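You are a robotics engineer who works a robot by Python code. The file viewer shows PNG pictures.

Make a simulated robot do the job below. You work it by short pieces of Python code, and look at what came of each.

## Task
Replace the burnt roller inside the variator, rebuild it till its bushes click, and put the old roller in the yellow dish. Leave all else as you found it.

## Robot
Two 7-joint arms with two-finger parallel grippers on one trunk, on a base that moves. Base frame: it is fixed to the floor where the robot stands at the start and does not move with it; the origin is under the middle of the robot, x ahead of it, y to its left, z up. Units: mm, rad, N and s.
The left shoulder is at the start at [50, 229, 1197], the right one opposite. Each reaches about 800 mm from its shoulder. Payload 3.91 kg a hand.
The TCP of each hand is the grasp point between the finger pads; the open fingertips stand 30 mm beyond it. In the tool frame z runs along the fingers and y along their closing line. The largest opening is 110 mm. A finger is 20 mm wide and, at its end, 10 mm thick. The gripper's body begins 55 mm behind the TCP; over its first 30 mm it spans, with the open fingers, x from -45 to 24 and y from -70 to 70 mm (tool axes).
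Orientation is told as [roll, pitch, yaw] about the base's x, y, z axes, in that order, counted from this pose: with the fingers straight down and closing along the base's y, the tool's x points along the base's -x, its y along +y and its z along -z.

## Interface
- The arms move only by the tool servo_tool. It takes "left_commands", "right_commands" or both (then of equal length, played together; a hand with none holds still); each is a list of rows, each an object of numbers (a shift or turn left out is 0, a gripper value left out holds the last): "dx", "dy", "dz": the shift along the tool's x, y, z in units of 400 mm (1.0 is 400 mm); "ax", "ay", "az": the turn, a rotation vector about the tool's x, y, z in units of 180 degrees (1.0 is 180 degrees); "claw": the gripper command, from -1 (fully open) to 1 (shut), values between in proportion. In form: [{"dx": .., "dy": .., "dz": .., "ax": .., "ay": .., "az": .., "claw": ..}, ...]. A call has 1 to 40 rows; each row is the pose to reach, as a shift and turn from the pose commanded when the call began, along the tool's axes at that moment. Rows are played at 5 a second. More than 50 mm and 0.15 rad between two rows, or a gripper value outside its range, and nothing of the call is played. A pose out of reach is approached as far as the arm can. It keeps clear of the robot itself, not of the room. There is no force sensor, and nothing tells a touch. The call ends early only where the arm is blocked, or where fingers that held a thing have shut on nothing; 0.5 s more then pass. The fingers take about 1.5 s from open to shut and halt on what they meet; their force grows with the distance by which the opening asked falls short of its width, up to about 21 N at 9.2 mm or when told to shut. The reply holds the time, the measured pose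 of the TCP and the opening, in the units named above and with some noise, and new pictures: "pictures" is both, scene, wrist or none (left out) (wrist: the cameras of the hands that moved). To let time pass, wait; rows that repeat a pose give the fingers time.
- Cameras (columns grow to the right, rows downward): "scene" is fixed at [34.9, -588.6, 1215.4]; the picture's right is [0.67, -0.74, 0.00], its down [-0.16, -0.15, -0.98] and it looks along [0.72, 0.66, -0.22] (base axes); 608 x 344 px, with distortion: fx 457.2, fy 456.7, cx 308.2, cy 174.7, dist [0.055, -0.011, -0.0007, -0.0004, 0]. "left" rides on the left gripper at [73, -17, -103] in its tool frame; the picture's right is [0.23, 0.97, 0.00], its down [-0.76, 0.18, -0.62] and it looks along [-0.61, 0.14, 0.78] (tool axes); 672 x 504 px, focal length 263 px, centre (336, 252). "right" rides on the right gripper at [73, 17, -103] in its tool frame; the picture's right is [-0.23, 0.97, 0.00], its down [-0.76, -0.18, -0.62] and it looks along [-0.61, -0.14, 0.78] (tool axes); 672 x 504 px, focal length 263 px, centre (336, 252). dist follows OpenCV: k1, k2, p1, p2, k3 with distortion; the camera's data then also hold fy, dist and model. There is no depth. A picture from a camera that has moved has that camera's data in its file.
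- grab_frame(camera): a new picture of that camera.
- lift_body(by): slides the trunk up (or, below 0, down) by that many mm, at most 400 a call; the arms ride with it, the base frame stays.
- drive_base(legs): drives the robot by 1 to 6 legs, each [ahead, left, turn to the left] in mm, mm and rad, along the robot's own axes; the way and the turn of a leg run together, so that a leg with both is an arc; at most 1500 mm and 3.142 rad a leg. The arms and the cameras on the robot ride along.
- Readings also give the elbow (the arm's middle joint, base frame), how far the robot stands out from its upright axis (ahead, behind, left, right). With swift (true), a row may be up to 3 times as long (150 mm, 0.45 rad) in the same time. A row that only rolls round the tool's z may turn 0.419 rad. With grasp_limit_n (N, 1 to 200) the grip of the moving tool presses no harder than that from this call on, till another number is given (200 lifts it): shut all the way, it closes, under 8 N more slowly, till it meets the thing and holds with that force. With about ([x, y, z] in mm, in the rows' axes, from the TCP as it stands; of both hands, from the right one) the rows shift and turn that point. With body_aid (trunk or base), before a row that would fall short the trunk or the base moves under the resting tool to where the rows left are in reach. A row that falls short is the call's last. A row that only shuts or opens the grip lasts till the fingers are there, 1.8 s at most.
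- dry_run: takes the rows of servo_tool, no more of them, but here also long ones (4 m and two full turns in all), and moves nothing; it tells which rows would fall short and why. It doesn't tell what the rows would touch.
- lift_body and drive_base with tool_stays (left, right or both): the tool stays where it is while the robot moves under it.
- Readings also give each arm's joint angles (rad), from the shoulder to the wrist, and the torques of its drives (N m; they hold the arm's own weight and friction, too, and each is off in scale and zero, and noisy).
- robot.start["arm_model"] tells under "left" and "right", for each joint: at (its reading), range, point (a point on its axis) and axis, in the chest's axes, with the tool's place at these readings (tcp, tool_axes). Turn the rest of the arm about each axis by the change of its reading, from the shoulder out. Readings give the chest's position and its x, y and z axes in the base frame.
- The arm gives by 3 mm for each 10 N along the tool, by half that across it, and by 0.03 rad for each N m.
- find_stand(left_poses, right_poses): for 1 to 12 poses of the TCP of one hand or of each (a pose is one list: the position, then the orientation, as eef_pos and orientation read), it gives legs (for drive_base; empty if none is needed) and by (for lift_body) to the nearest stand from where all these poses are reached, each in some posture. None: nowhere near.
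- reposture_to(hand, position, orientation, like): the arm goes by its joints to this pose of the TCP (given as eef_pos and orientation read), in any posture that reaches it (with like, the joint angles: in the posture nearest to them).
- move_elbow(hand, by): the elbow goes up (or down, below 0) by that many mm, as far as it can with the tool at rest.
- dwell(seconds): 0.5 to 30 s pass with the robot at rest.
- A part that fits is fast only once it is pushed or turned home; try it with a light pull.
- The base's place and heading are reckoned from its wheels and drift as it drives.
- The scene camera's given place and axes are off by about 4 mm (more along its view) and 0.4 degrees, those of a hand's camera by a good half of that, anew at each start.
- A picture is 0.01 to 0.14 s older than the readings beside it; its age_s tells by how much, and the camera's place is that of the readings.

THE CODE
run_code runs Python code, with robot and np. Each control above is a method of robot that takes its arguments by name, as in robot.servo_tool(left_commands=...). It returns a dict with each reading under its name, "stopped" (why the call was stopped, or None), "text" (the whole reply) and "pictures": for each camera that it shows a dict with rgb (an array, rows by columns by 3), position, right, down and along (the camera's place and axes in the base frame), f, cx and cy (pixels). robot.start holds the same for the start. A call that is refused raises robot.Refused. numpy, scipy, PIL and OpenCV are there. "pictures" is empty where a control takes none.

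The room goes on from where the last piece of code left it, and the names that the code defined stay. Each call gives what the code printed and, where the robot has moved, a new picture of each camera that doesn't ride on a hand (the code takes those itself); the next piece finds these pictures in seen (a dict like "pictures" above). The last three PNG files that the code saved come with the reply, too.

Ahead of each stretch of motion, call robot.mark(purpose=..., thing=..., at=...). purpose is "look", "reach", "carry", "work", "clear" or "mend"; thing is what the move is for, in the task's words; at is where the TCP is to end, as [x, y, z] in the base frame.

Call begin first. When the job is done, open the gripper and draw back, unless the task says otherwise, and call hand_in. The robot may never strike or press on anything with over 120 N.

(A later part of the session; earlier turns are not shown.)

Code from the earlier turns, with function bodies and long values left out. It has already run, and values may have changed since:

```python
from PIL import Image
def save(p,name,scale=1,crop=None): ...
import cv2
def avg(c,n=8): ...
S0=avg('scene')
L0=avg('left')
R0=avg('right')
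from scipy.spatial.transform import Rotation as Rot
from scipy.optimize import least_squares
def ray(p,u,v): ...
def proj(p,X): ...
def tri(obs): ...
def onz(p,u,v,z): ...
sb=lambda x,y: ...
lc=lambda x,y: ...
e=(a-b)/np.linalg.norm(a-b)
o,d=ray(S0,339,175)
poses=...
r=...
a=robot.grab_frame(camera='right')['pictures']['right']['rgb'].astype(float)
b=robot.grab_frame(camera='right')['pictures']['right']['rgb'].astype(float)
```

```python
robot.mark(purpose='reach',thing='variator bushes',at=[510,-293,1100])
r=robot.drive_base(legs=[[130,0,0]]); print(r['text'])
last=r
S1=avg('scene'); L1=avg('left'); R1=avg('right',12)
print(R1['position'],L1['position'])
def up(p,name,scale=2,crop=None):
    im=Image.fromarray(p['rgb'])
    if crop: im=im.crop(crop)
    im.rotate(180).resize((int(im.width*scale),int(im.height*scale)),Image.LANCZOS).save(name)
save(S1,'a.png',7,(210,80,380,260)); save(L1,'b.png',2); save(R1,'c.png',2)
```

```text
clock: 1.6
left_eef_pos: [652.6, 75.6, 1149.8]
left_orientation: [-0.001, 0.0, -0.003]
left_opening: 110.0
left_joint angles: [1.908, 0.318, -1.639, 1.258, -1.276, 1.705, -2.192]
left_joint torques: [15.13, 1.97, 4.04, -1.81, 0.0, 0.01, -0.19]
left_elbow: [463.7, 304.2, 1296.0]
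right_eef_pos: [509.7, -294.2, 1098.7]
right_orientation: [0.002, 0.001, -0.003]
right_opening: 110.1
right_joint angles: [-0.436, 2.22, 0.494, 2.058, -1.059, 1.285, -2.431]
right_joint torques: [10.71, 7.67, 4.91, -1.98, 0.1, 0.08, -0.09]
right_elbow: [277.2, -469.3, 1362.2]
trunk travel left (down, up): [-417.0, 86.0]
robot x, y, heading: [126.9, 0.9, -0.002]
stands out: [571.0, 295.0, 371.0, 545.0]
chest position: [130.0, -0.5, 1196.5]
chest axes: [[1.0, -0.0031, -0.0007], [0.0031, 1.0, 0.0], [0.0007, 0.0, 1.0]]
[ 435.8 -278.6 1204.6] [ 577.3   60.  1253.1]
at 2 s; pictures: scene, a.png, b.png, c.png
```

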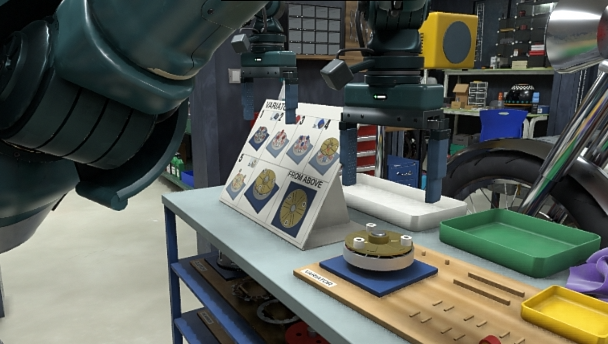

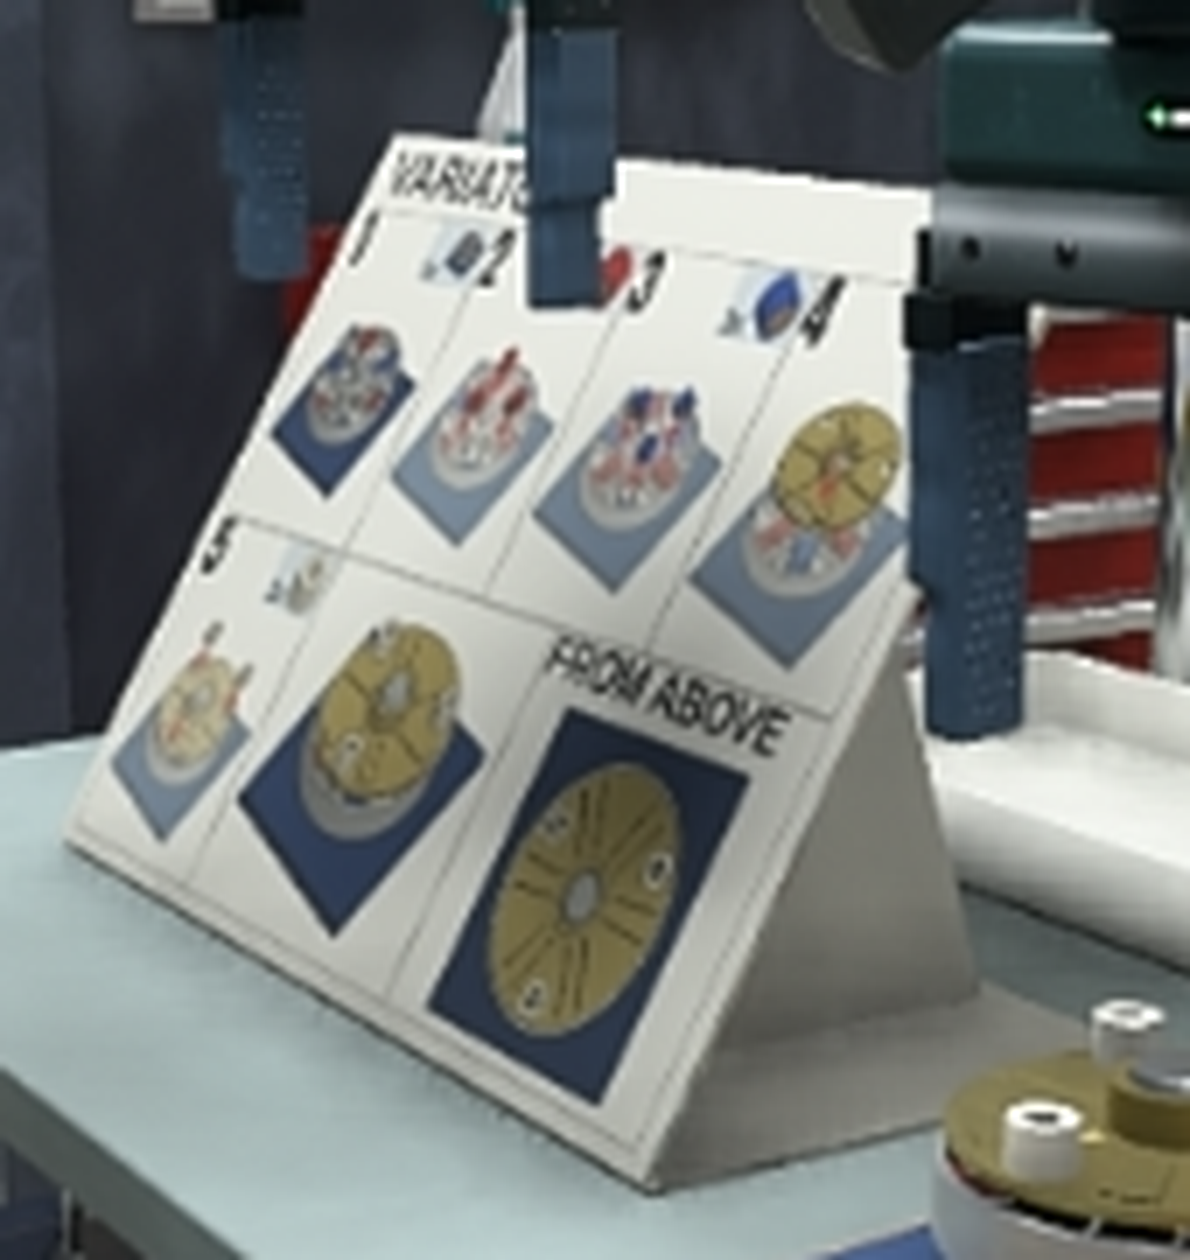

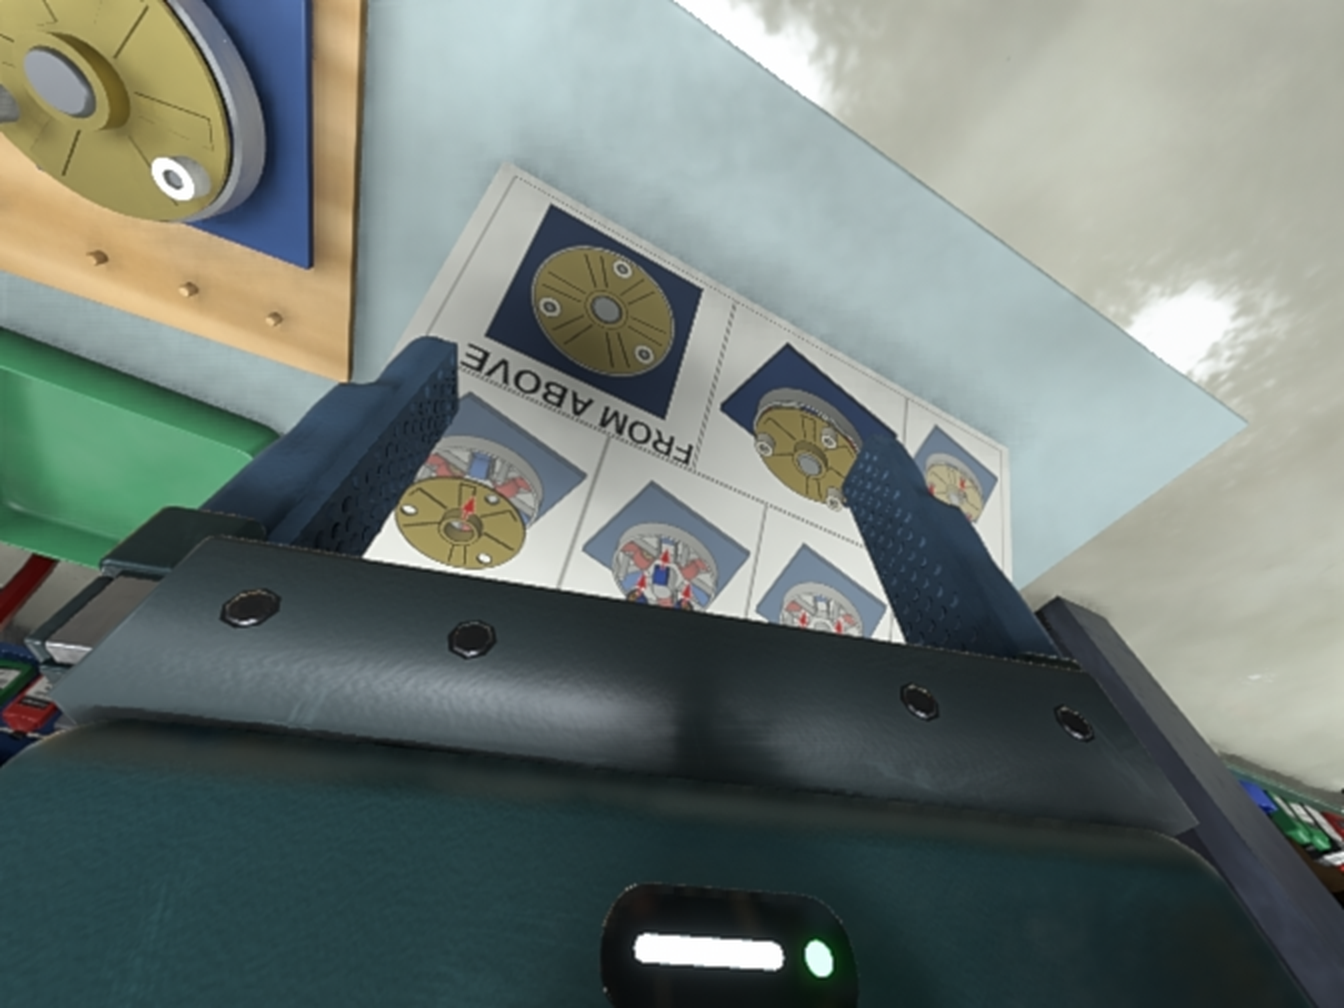

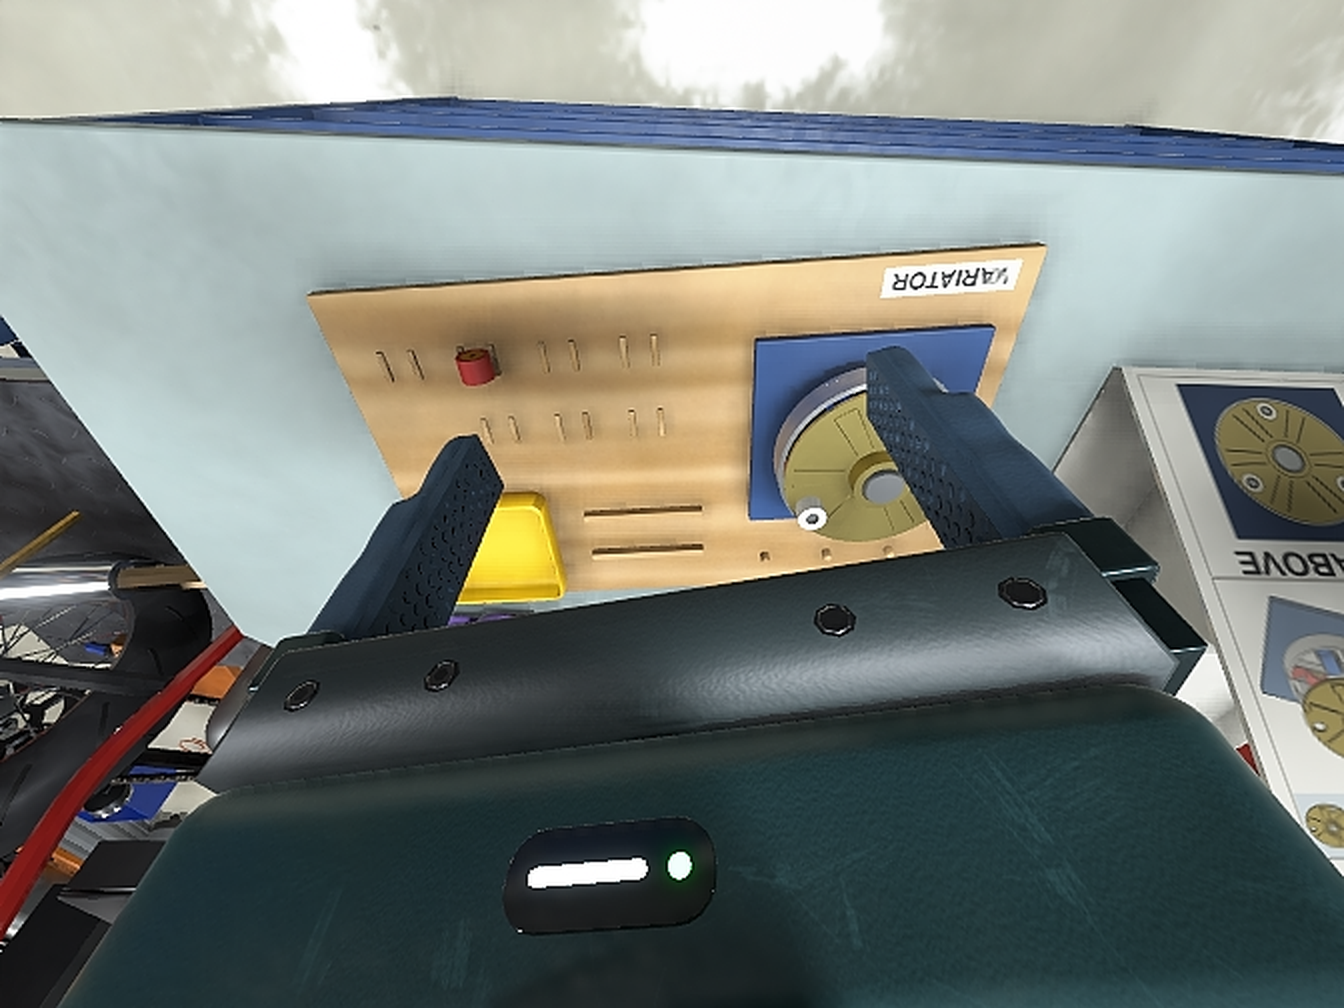

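```python
from scipy.interpolate import PchipInterpolator
from scipy.ndimage import gaussian_filter1d
R_DOWN=np.diag([-1.,1,-1])
def Rori(o): return Rot.from_euler('xyz',o).as_matrix()@R_DOWN
def Ryaw(deg): return Rori([0,0,np.radians(deg)])
cmd={'p':np.array([509.6,-294.6,1099.2]),'R':Rori([0,0.0007,-0.003]),'w':110.}
def claw(w): return float(np.clip(1-2*w/110,-1,1))
def torows(Ps,Rs,Ws):
    rows=[]
    for p,R,w in zip(Ps,Rs,Ws):
        d=cmd['R'].T@(p-cmd['p'])/400; a=Rot.from_matrix(cmd['R'].T@R).as_rotvec()/np.pi
        rows.append(dict(dx=float(d[0]),dy=float(d[1]),dz=float(d[2]),ax=float(a[0]),ay=float(a[1]),az=float(a[2]),claw=claw(w)))
    return rows
LOG=[]
def play(Ps,Rs,Ws,dry=False,**kw):
    global last
    rows=torows(Ps,Rs,Ws)
    if dry: 
        print(len(rows),robot.dry_run(right_commands=rows)['text']); return
    r=robot.servo_tool(right_commands=rows,**kw); last=r
    if r['stopped']: print('STOPPED',r['text'])
    cmd.update(p=np.array(Ps[-1],float),R=Rs[-1],w=Ws[-1])
    LOG.append((dict(cmd),r))
    print('t',r['clock'],'cmd',cmd['p'],'meas',r['right_eef_pos'],r['right_orientation'],'open',r['right_opening'],'tq',r['right_joint torques'],'chest z',r['chest position'][2])
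    return r
def ss(t,a=0,b=1):
    t=np.clip((t-a)/(b-a),0,1); return t*t*(3-2*t)
def slerp(Ra,Rb,s): return Ra@Rot.from_rotvec(s*Rot.from_matrix(Ra.T@Rb).as_rotvec()).as_matrix()
def seg(p,R=None,w=None,n=5,frm=None,via=None,rwin=(0,1),wwin=(0,.7)):
    """eased path; via = inner Bezier control points"""
    f=frm or cmd; p=np.array(p,float); R=f['R'] if R is None else R; w=f['w'] if w is None else w
    C=np.array([f['p']]+list(via or [])+[p],float)
    from scipy.special import comb
    u=np.linspace(0,1,400); k=len(C)-1
    B=sum(comb(k,i)*np.outer(u**i*(1-u)**(k-i),C[i]) for i in range(k+1))
    L=np.r_[0,np.cumsum(np.linalg.norm(np.diff(B,axis=0),axis=1))+1e-9*np.arange(1,400)]
    Ps=[];Rs=[];Ws=[]
    for i in range(1,n+1):
        t=i/n; s=ss(t)
        Ps.append(np.array([np.interp(s*L[-1],L,B[:,j]) for j in range(3)]))
        Rs.append(slerp(f['R'],R,ss(t,*rwin))); Ws.append(f['w']+(w-f['w'])*float(np.clip((t-wwin[0])/(wwin[1]-wwin[0]),0,1)))
    return Ps,Rs,Ws
def end(s): return dict(p=s[0][-1],R=s[1][-1],w=s[2][-1])
def cat(*S): return tuple(sum([list(s[i]) for s in S],[]) for i in range(3))
h=lambda p,x,y:(p,x/2-.5,y/2-.5)
la=lambda x,y:(L0,20+x/8-.5,100+y/8-.5)
print('shaft',*tri([la(486,636),h(L1,55,83),h(R1,883,487)]))
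print('B',*tri([la(212,670),h(R1,812,518)]))
print('C',*tri([la(807,851),h(L1,173,178)]))
for n,x,y in [('A',435,332),('B',212,670),('C',807,851),('S',486,636)]: print(n,onz(*la(x,y),961))
print('board corner',*tri([h(L0,390,207),h(R1,1046,247)]))
print('blue corner',*tri([h(L0,344,264),h(R1,995,328)]),*tri([h(L0,75,164),h(R1,756,341),h(R0,776,504)]))
print('peg3',*tri([h(L0,167,432),h(R1,765,557),h(L1,92,259)]))
```

```text
shaft [ 637.39 -202.26  960.47] [0.62 1.4  1.8 ]
B [ 653.41 -243.96  959.77] [0.72 0.72]
C [ 663.13 -163.33  962.25] [0.49 0.49]
A [ 591.18 -192.25  961.  ]
B [ 651.68 -242.11  961.  ]
C [ 664.27 -164.92  961.  ]
S [ 636.68 -200.96  961.  ]
board corner [546.96 -95.25 888.83] [3.31 3.31]
blue corner [ 583.28 -121.95  899.88] [2.7 2.7] [ 558.48 -258.    903.3 ] [0.92 2.12 1.63]
peg3 [ 741.35 -274.84  899.05] [1.05 0.2  0.9 ]
at 2 s; pictures: none, as the robot has not moved
```

```python
s=seg([592,-193,1020],Ryaw(-10),34,n=7,via=[[592,-193,1075]],wwin=(0,.85))
play(*s,dry=True)
robot.mark(purpose='reach',thing='first bush',at=[592,-193,980])
r=play(*s)
R2=avg('right',16); S2=avg('scene'); print(R2['position'],R2['right']*100,R2['along']*100)
save(R2,'a.png',2); save(R2,'b.png',6,(240,140,440,340))
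```

```text
7 every row is in reach
t 3.3 cmd [ 592. -193. 1020.] meas [592.2, -191.6, 1021.9] [0.0, 0.003, -0.169] open 34.6 tq [16.93, 1.91, 4.93, -1.52, -0.05, 0.01, -0.11] chest z 1195.8
[ 523.7 -163.6 1125.8] [38.84 92.15 -0.07] [ 57.24 -24.18 -78.35]
at 3 s; pictures: scene, a.png, b.png
```

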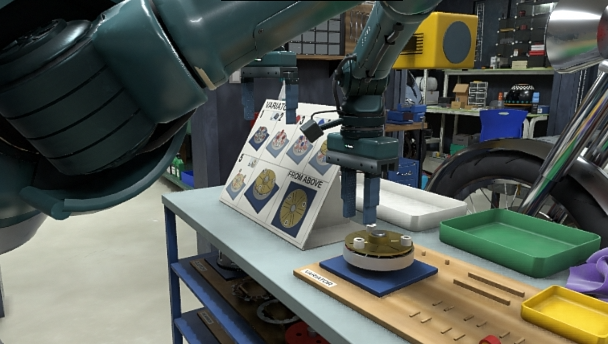

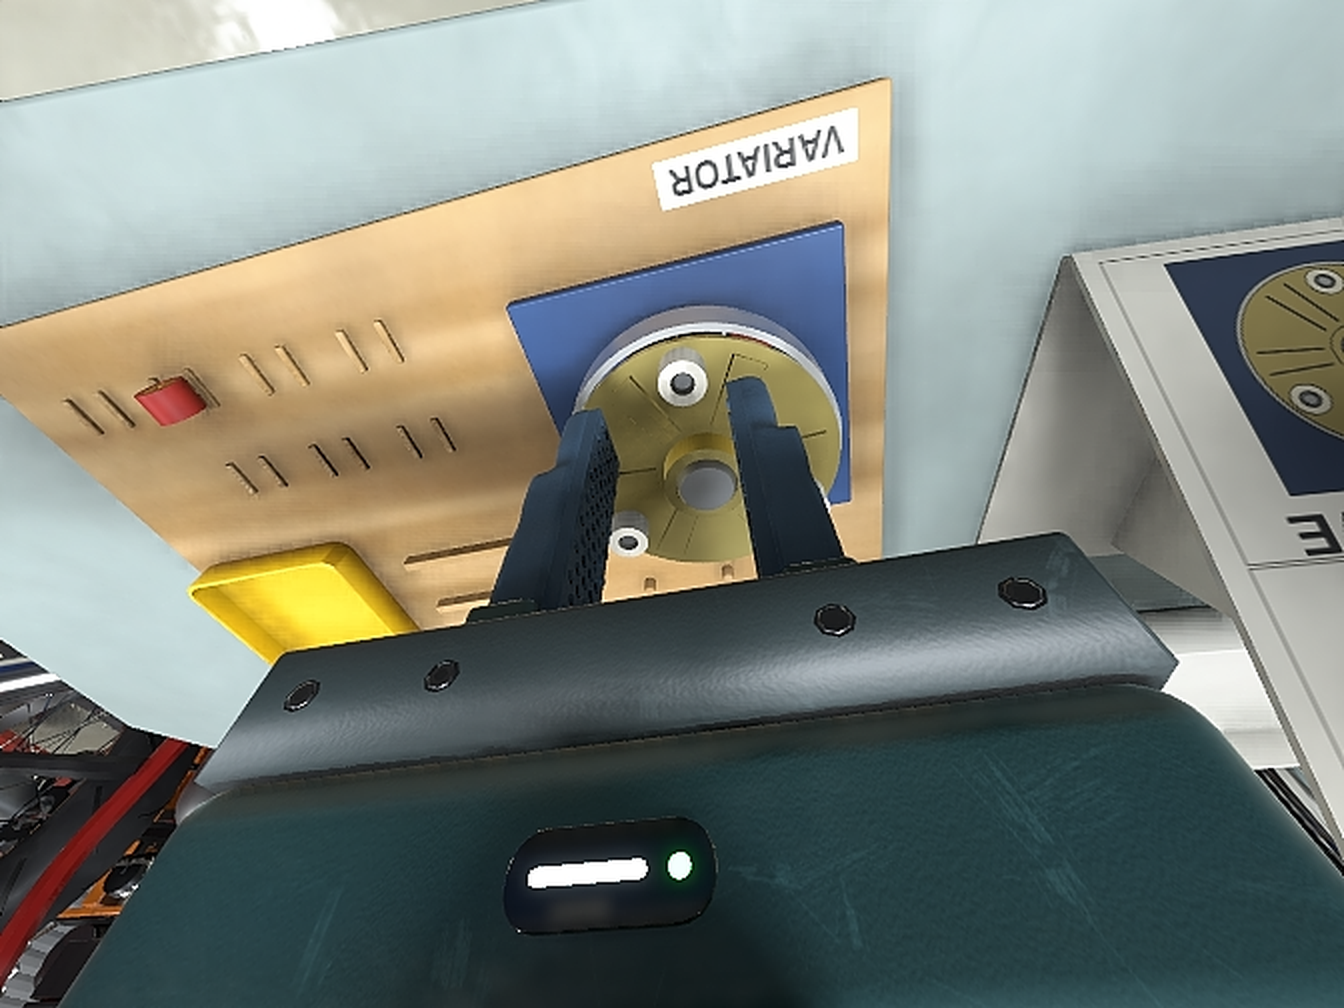

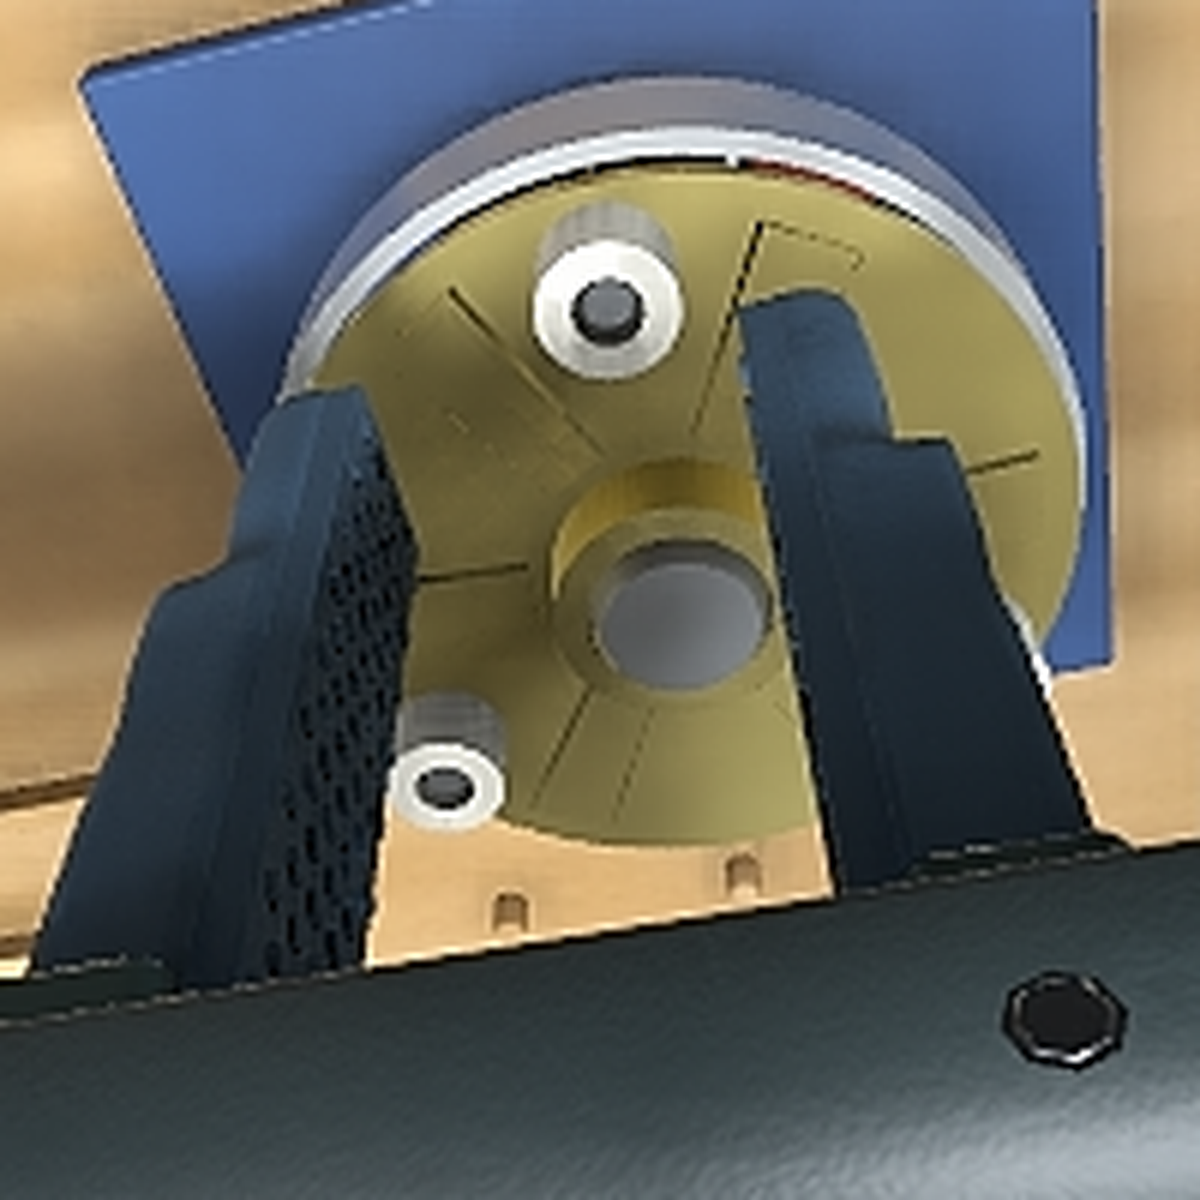

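```python
from PIL import ImageDraw
def tiles(items,name,half=14,scale=14,cols=4):
    W=2*half*scale; rows=(len(items)+cols-1)//cols
    out=Image.new('RGB',(W*cols,W*rows))
    for i,(p,u,v) in enumerate(items):
        u=int(round(u));v=int(round(v))
        im=Image.fromarray(p['rgb']).crop((u-half,v-half,u+half,v+half)).resize((W,W),Image.BICUBIC)
        d=ImageDraw.Draw(im)
        for k in range(-half,half):
            if (u+k)%5==0: x=(k+half+.5)*scale; d.line([x,0,x,8],fill='red'); d.text((x+2,8),str(u+k),fill='red')
            if (v+k)%5==0: y=(k+half+.5)*scale; d.line([0,y,8,y],fill='red'); d.text((10,y-5),str(v+k),fill='red')
        for a in range(-half,half):
            for b in range(-half,half):
                if (u+a)%5==0 and (v+b)%5==0:
                    x=(a+half+.5)*scale;y=(b+half+.5)*scale; d.ellipse([x-1,y-1,x+1,y+1],fill='red')
        out.paste(im,((i%cols)*W,(i//cols)*W))
    out.save(name)
tiles([(R1,238,217),(R1,251,242),(R0,433,176),(R0,434,206),(R2,299,204),(R2,309,230),(R2,363,191),(R2,341,191)],'a.png',half=13,scale=13)
tiles([(R0,386,251),(R1,377,170),(R2,253,153),(R1,497,164),(R2,422,111),(R1,522,123),(R2,445,39),(R1,406,259),(R2,314,271),(R1,441,243),(R2,353,244),(R2,425,250)],'b.png',half=13,scale=13)
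```

```text
at 3 s; pictures: a.png, b.png
```

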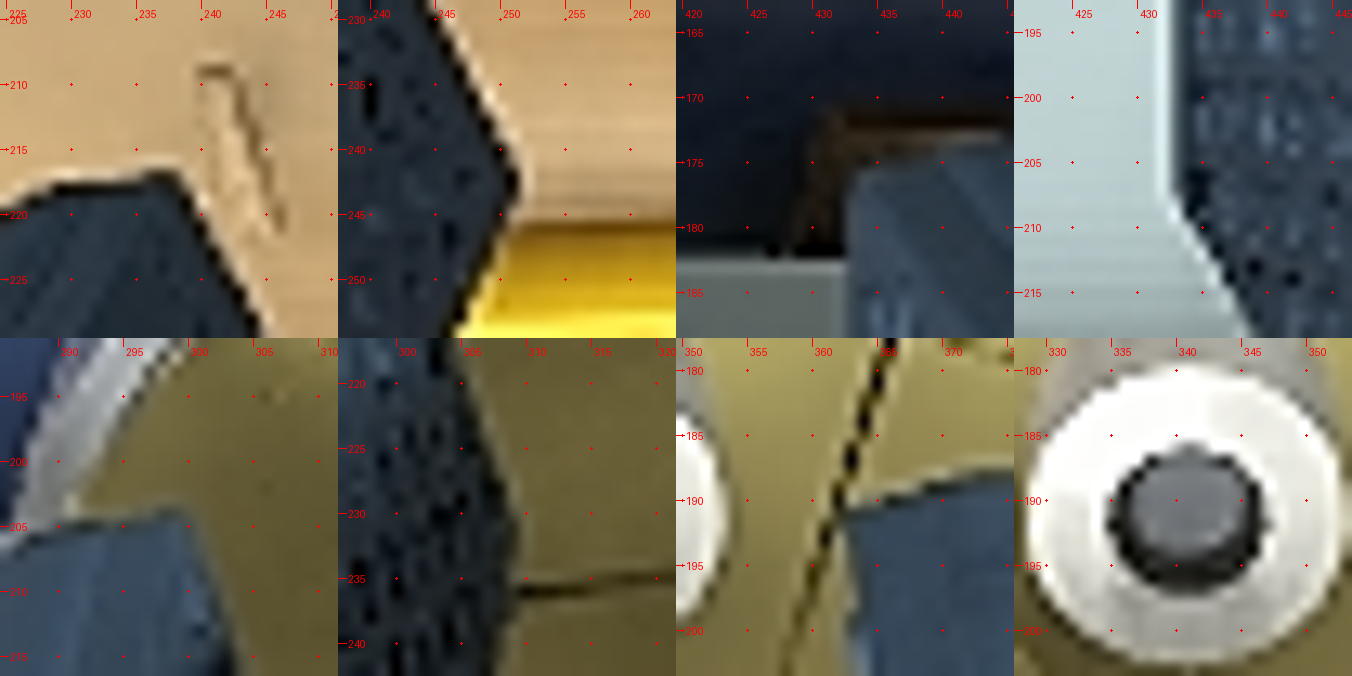

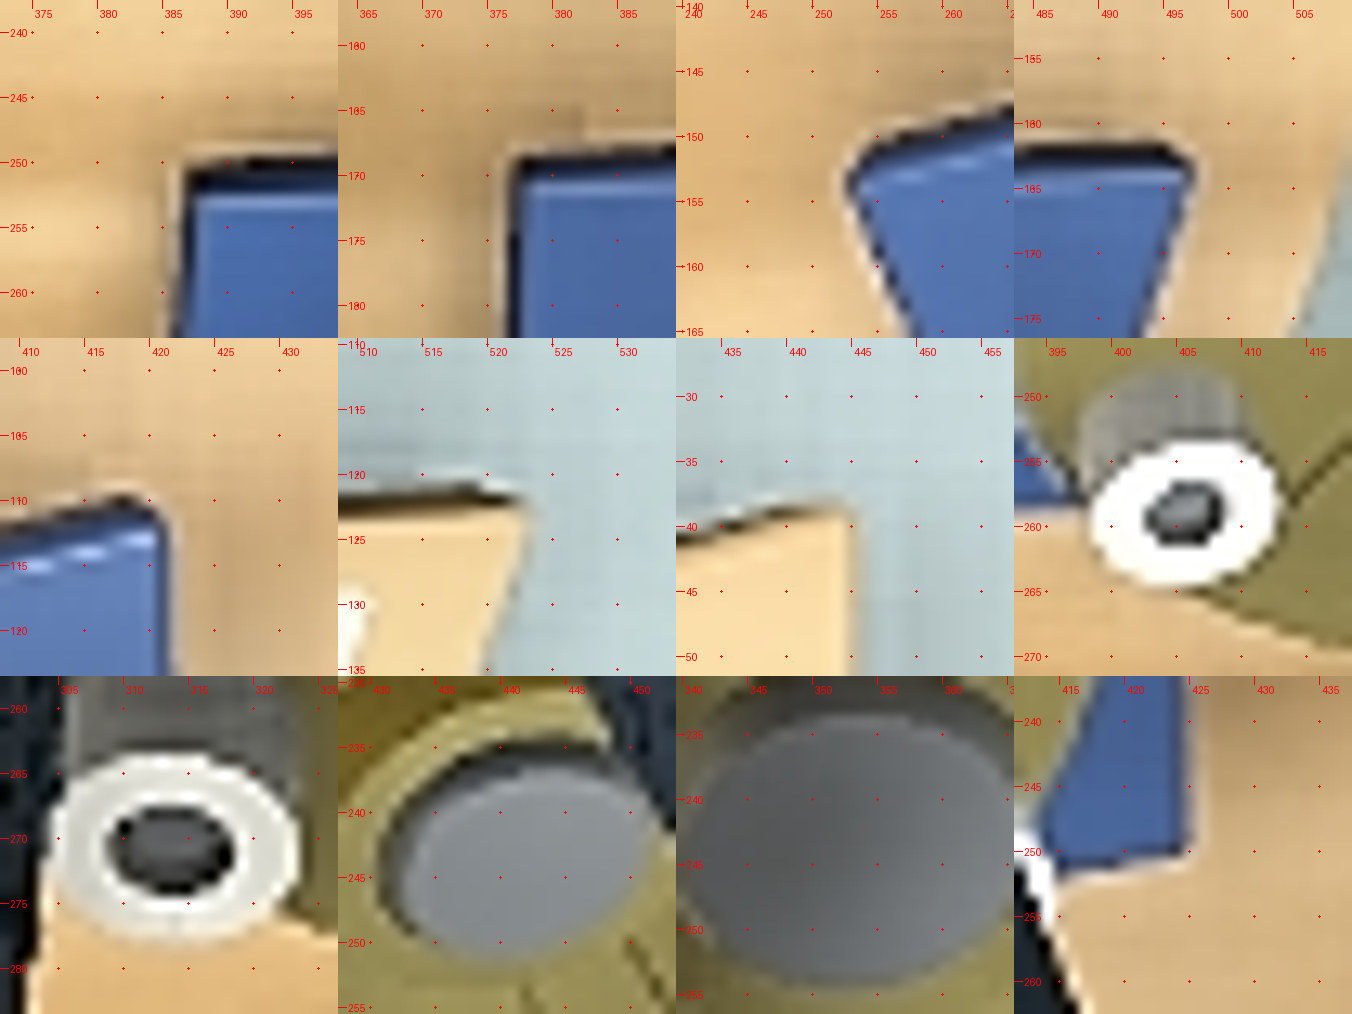

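```python
def Cm(p): 
    M=np.stack([p['right'],p['down'],p['along']],1); U,_,Vt=np.linalg.svd(M); return U@Vt
# nominal mount (camera axes in the tool frame)
al=np.array([-0.607,-0.1412,0.7821]); al/=np.linalg.norm(al); rt=np.array([-0.2266,0.974,0]); rt-=al*(rt@al); rt/=np.linalg.norm(rt)
M0=np.stack([rt,np.cross(al,rt),al],1); print(M0)
for p,rd in [(R0,robot.start),(R2,last)]:
    Rt=Cm(p)@M0.T; print(Rot.from_matrix(Rt@R_DOWN).as_euler('xyz')*1000, Rt.T@(p['position']-rd['right_eef_pos']))
T0=np.array([73.4,16.6,-104.8])
def tool_of(p):
    Rt=Cm(p)@M0.T; return p['position']-Rt@T0,Rt
def pc(c): return np.array([335.5+263.4*c[0]/c[2],251.5+263.4*c[1]/c[2]])
fing=[(+1,-55,238.2,216.6),(-1,-55,251.9,242.6),(+1,55,432.5,175.8),(-1,55,432.5,208.0),(+1,-17.15,299.8,203.8),(-1,-17.15,309.6,232.0),(+1,17.15,362.3,190.7)]
W=[[(R0,387.3,252.3),(R1,377.5,170.5),(R2,252.3,153.4)],[(R1,497.7,163.2),(R2,421.4,111.6)],[(R1,523.3,122.2),(R2,445.1,38.5)],[(R1,405.6,259.0),(R2,313.8,270.8)],[(R1,442.0,244.0),(R2,352.9,244.0)]]
def res(x):
    M=M0@Rot.from_rotvec(x[:3]).as_matrix(); t=T0+x[3:6]; out=[]
    for sx,y,u,v in fing: out+=list((pc(M.T@(np.array([sx*x[6],y,30])-t))-[u,v])/.35)
    for i,ob in enumerate(W):
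        X=x[7+3*i:10+3*i]
        for p,u,v in ob:
            o,Rt=tool_of(p); out+=list((pc(M.T@(Rt.T@(X-o)-t))-[u,v])/.6)
    return np.r_[out,x[:3]/.005,x[3:6]/3]
x0=np.r_[np.zeros(6),10,np.concatenate([tri(o)[0] for o in W])]
so=least_squares(res,x0); print(so.x[:3]*1000,so.x[3:7]); print(so.x[7:].reshape(-1,3)); print(x0[7:].reshape(-1,3)); print(so.fun)
```

```text
[[-0.23 -0.76 -0.61]
 [ 0.97 -0.18 -0.14]
 [-0.   -0.62  0.78]]
[-0.8   0.03  0.87] [  73.59   16.58 -105.21]
[  -0.16    2.37 -170.31] [  72.5    15.97 -103.73]
[-3.29  1.56 -1.43] [1.39 1.37 3.11 9.71]
[[ 563.79 -255.9   895.73]
 [ 588.18 -116.71  893.26]
 [ 551.3   -89.6   881.62]
 [ 660.96 -240.85  951.72]
 [ 644.54 -198.14  954.58]]
[[ 563.69 -257.86  897.25]
 [ 588.71 -118.19  894.57]
 [ 551.69  -90.95  883.27]
 [ 661.21 -243.04  953.46]
 [ 645.05 -200.19  956.27]]
[-0.72  0.42  0.15  0.8   0.7   0.03  0.64 -0.28  1.63 -0.49  1.71 -1.11 -3.84  0.56 -1.13  0.62  0.53  0.08  0.2  -0.45 -0.06  0.14  0.02 -0.1   0.05 -0.06
 -0.02  0.04  0.02  0.38 -0.05 -0.26 -0.    0.23 -0.02 -0.16 -0.66  0.31 -0.29  0.46  0.46  1.04]
at 3 s; pictures: none, as the robot has not moved
```

```python
L2=avg('left')
tiles([(S2,358,222),(S2,392,232)],'a.png',half=26,scale=13,cols=2)
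tiles([(S2,319,262),(S2,380,294),(S2,437,269),(S2,293,271),(L0,172,131),(L0,37,81),(L0,195,103),(L1,156,133),(L1,86,89),(L0,121,206),(L0,74,141),(L0,46,183)],'b.png',half=13,scale=13)
save(L2,'c.png',5,(0,0,200,200))
```

```text
at 3 s; pictures: a.png, b.png, c.png
```

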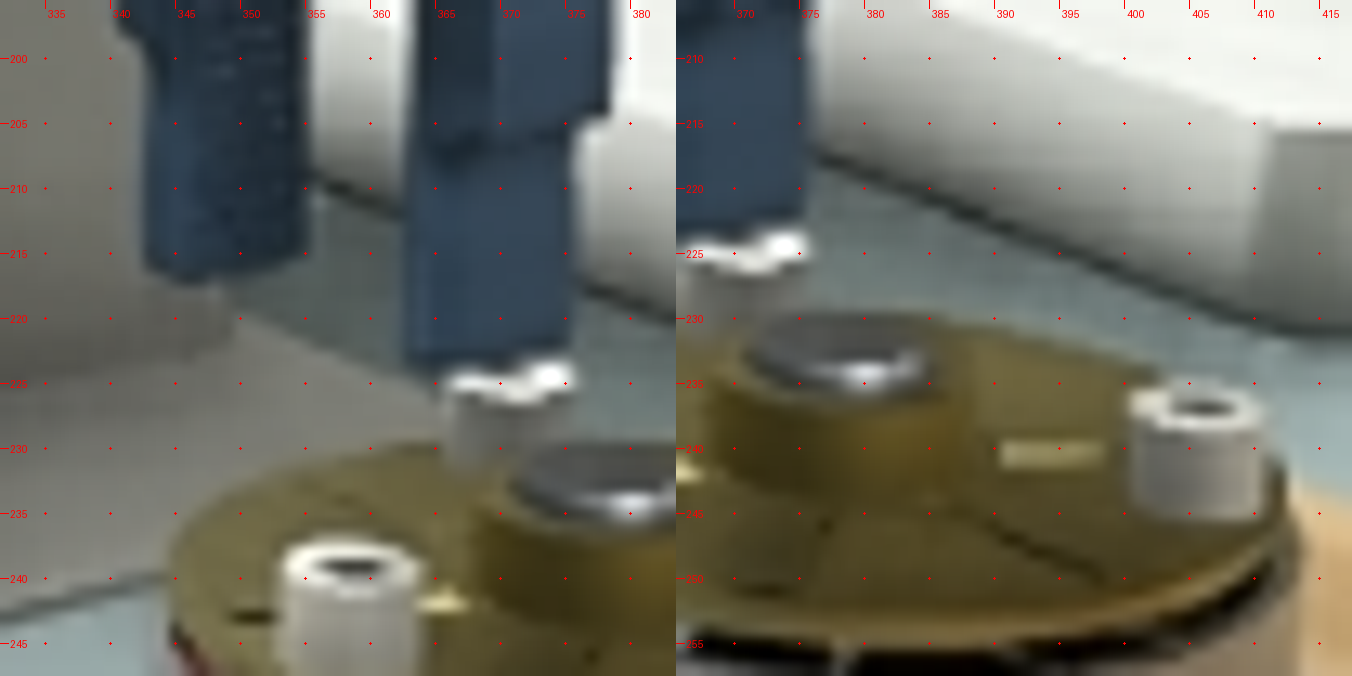

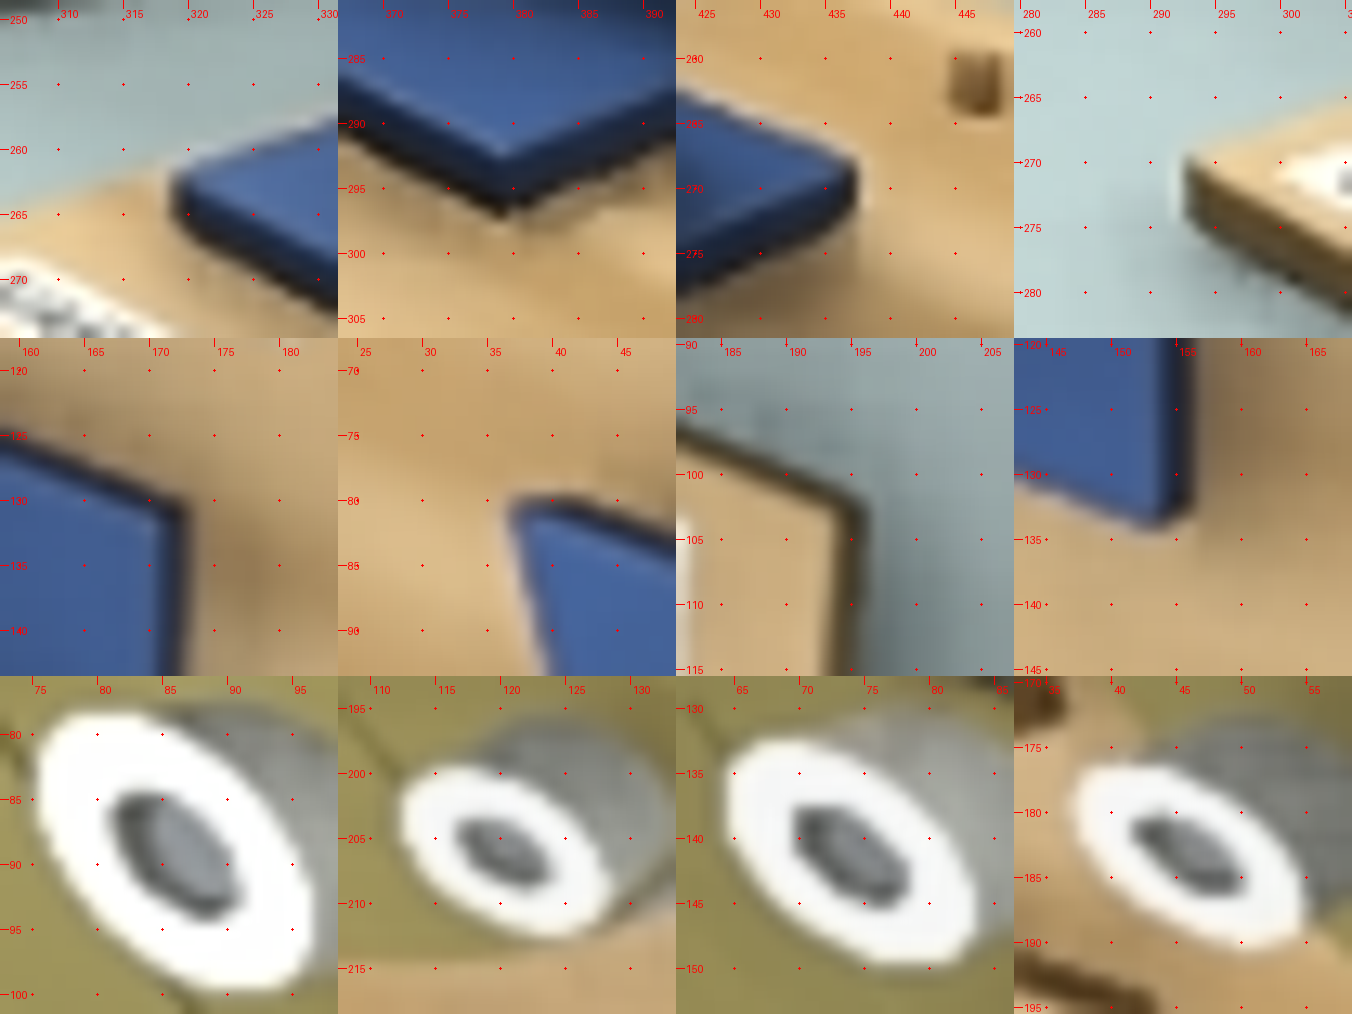

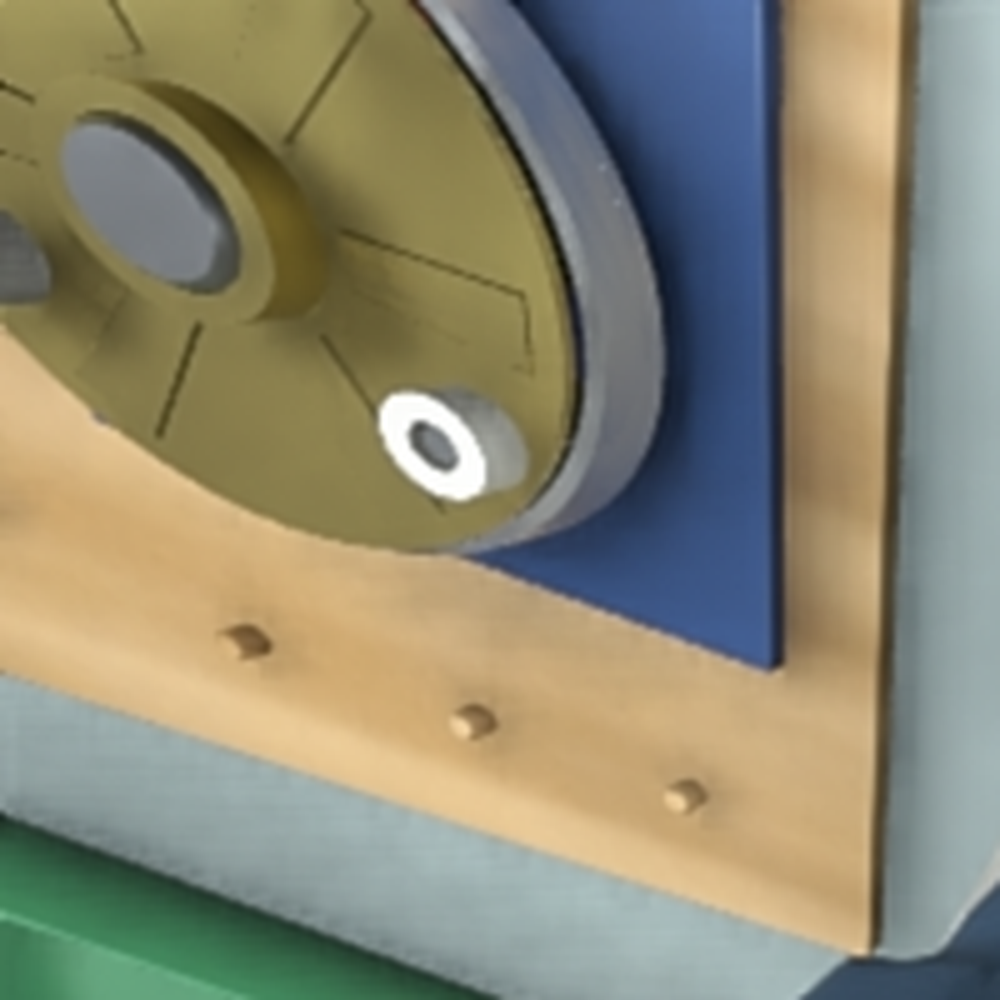

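```python
V={'R0':(R0,'r',0),'R1':(R1,'r',1),'R2':(R2,'r',1),'L0':(L0,'l',0),'L1':(L1,'l',1)}
OB=[('R0','b1',387.3,252.3),('R1','b1',377.5,170.5),('R2','b1',252.3,153.4),('R1','b0',497.7,163.2),('R2','b0',421.4,111.6),('R1','bd',523.3,122.2),('R2','bd',445.1,38.5),('R1','B',405.6,259.0),('R2','B',313.8,270.8),('R1','S',442,244),('R2','S',352.9,244),('R2','A',340.8,191.4),('R2','b3',424.9,250.2),
('S','b0',318.8,262.0),('S','b1',379.2,292.8),('S','b2',437.4,267.8),('S','bd',292.6,269.6),('S','A',358.4,239.2),('S','B',406.0,236.9),('S','S',377.8,232.2),('S','C',370.7,224.4),
('L0','b0',170.8,132.0),('L0','b1',36.6,80.9),('L0','bd',193.7,103.1),('L1','b3',153.6,134.5),('L1','C',86.1,89.4),('L0','C',120.3,206.1),('L0','A',74.0,141.4),('L0','B',46.0,183.4),('L0','S',79.3,179.2),('L1','S',27.5,40.8)]
SF=[('R2',[10,17,30],346.5,217.6),('R2',[-10,17,30],355,215.3),('R2',[10,-17,30],362.8,223.4)]
def bundle(verbose=True):
    names=list(V); 
    def unpack(x):
        g=x[21:36]; c=g[:2]; pts={}
        for i,n in enumerate('ABC'): a=g[3]+i*2*np.pi/3; pts[n]=np.r_[c+g[2]*np.array([np.cos(a),np.sin(a)]),g[4]]
        pts['S']=np.r_[c,g[5]]
        for i in range(4): a=g[7]+i*np.pi/2; pts['b%d'%i]=np.r_[c+g[6]*np.array([np.cos(a),np.sin(a)]),g[8]]
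        pts['bd']=g[9:12]
        cams={};tools={}
        for i,n in enumerate(names):
            p,k,ep=V[n]; e=x[36+6*i:42+6*i]; C=Rot.from_rotvec(e[:3]).as_matrix()@Cm(p); o=p['position']+e[3:]
            if ep==0: D=Rot.from_rotvec([0,0,x[20]]).as_matrix(); C=D@C; o=D@o+[x[18],x[19],0]
            m=x[:6] if k=='r' else x[6:12]
            Rt=C@M0.T; tools[n]=(o-Rt@T0,Rt)
            cams[n]=(o+Rt@m[3:],C@Rot.from_rotvec(m[:3]).as_matrix())
        C=Cm(S0)@Rot.from_rotvec(x[12:15]).as_matrix(); Sc=dict(S0,position=S0['position']+x[15:18],right=C[:,0],down=C[:,1],along=C[:,2])
        return pts,cams,tools,Sc
    def res(x):
        pts,cams,tools,Sc=unpack(x); out=[]
        M=M0@Rot.from_rotvec(x[:3]).as_matrix(); t=T0+x[3:6]
        for sx,y,u,v in fing: out+=list((pc(M.T@(np.array([sx*x[33],y+np.sign(y)*x[34],30])-t))-[u,v])/.35)
        for n,q,u,v in OB:
            if n=='S': out+=list((proj(Sc,pts[q])[0]-[u,v])/.35)
            else: o,C=cams[n]; out+=list((pc(C.T@(pts[q]-o))-[u,v])/.35)
        for n,q,u,v in SF: o,Rt=tools[n]; out+=list((proj(Sc,o+Rt@q)[0]-[u,v])/.6)
        sig=np.r_[[.003]*3,[2]*3,[.003]*3,[2]*3,[.005]*3,[4]*3,2,2,.003]
        return np.r_[out,x[:21]/sig,x[34]/.5,x[35],x[36:]/np.tile([.0015]*3+[.7]*3,len(names))]
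    x0=np.r_[np.zeros(21),638,-200,45,np.radians(170),958,960,100,np.radians(125),900,545,-92,890,10,0,0,np.zeros(6*len(names))]
    so=least_squares(res,x0,x_scale='jac'); x=so.x; sd=np.sqrt(np.diag(np.linalg.inv(so.jac.T@so.jac)))
    pts,cams,tools,Sc=unpack(x)
    if verbose:
        print('cost',2*so.cost,len(so.fun)-len(x)); print('mount',x[:3]*1e3,x[3:6],'left',x[6:9]*1e3,x[9:12],'scene',x[12:15]*1e3,x[15:18],'drift',x[18:21]); print(x[21:36]); print(sd[21:36])
        for k in pts: print(k,pts[k])
        print(so.fun[:2*(len(fing)+len(OB)+len(SF))])
    return x,pts,cams,tools,Sc
X,pts,cams,tools,Sc=bundle()
o,Rt=tools['R2']; print(o, 'A in tool',Rt.T@(pts['A']-o))
```

```text
cost 50.60859339889745 69
mount [ 0.4   4.05 -1.39] [2.27 1.09 0.59] left [ 0.57  2.2  -0.37] [-4.29 -1.    3.95] scene [-2.01  4.7  -0.67] [-1.99 -3.48  2.12] drift [ 0.86  0.06 -0.  ]
[ 641.36 -197.39   45.15    2.98  955.95  958.32   98.44    2.19  899.96  547.78  -90.79  889.56    9.86    0.79   -0.  ]
[0.77 0.59 0.2  0.   0.85 0.86 0.34 0.   0.98 0.7  0.76 1.1  0.09 0.15 1.  ]
A [ 596.84 -189.92  955.95]
B [ 657.16 -239.68  955.95]
C [ 670.09 -162.56  955.95]
S [ 641.36 -197.39  958.32]
b0 [ 584.2  -117.25  899.96]
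b1 [ 561.23 -254.55  899.96]
b2 [ 698.53 -277.52  899.96]
b3 [ 721.5  -140.22  899.96]
bd [547.78 -90.79 889.56]
[ 0.14  0.21  0.74  0.78  0.24  0.2   0.15 -0.19 -0.21 -0.1  -0.19 -0.68 -0.7  -0.06 -0.19  0.41  0.7  -0.03  1.04 -0.42 -0.19 -0.15 -0.75 -0.44  0.44  0.36
 -0.34 -0.48  0.01  0.08 -0.63  0.33 -0.52 -0.21  0.39  0.39 -0.13 -0.04  0.31  0.21 -0.64 -0.27 -0.19 -0.79  0.71  0.81 -0.17  0.77  0.36  0.13 -0.54  0.01
  1.24 -0.97 -0.27 -0.16 -0.8  -0.73 -0.14 -1.45 -0.38  0.95 -0.66 -0.29 -0.08 -0.47  0.15  0.21  0.34  0.    0.03 -0.12  0.95  0.98  0.35  0.85 -0.01  0.46
  1.11  0.38 -1.79  0.02]
[ 592.01 -192.61 1020.95] A in tool [-4.5   3.49 64.98]
at 3 s; pictures: none, as the robot has not moved
```

```python
MNT=X[:6].copy()
def mk(p,o,C): return dict(rgb=p['rgb'],position=o,right=C[:,0],down=C[:,1],along=C[:,2],f=263.4,cx=335.5,cy=251.5)
def cam_at(p,o,Rt): return mk(p,o+Rt@(T0+MNT[3:]),Rt@M0@Rot.from_rotvec(MNT[:3]).as_matrix())
def corr(p): return cam_at(p,*tool_of(p))
def scn(p): return dict(Sc,rgb=p['rgb'])
def circ(c,r,n=48): a=np.linspace(0,2*np.pi,n,endpoint=False); return np.array(c)+r*np.stack([np.cos(a),np.sin(a),0*a],1)
def ov(p,crop,scale,sets,name=None,rad=1):
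    im=Image.fromarray(p['rgb']).crop(crop); im=im.resize((int(im.width*scale),int(im.height*scale)),Image.BICUBIC); d=ImageDraw.Draw(im)
    for i,Q in enumerate(sets):
        for u,v in proj(p,Q):
            x=(u+.5-crop[0])*scale;y=(v+.5-crop[1])*scale; d.ellipse([x-rad,y-rad,x+rad,y+rad],fill=['red','lime','magenta','cyan'][i%4])
    if name: im.save(name)
    return im
c2=mk(R2,*cams['R2']); cl=mk(L1,*cams['L1'])
Z=np.array([0,0,1.]); Cc=pts['S'][:2]
sets=[]
for k in 'ABC': sets+=[circ(pts[k],9),circ(pts[k]-14*Z,9)]
sets+=[circ(np.r_[Cc,955],17.5),circ(np.r_[Cc,942],17.5),circ(np.r_[Cc,942],60,120),circ(pts['S'],10.5)]
ov(c2,(270,150,430,290),7,sets,'a.png'); ov(cl,(0,0,140,120),8,sets,'b.png'); ov(scn(S1),(335,215,425,280),12,sets,'c.png')
```

```text
at 3 s; pictures: a.png, b.png, c.png
```

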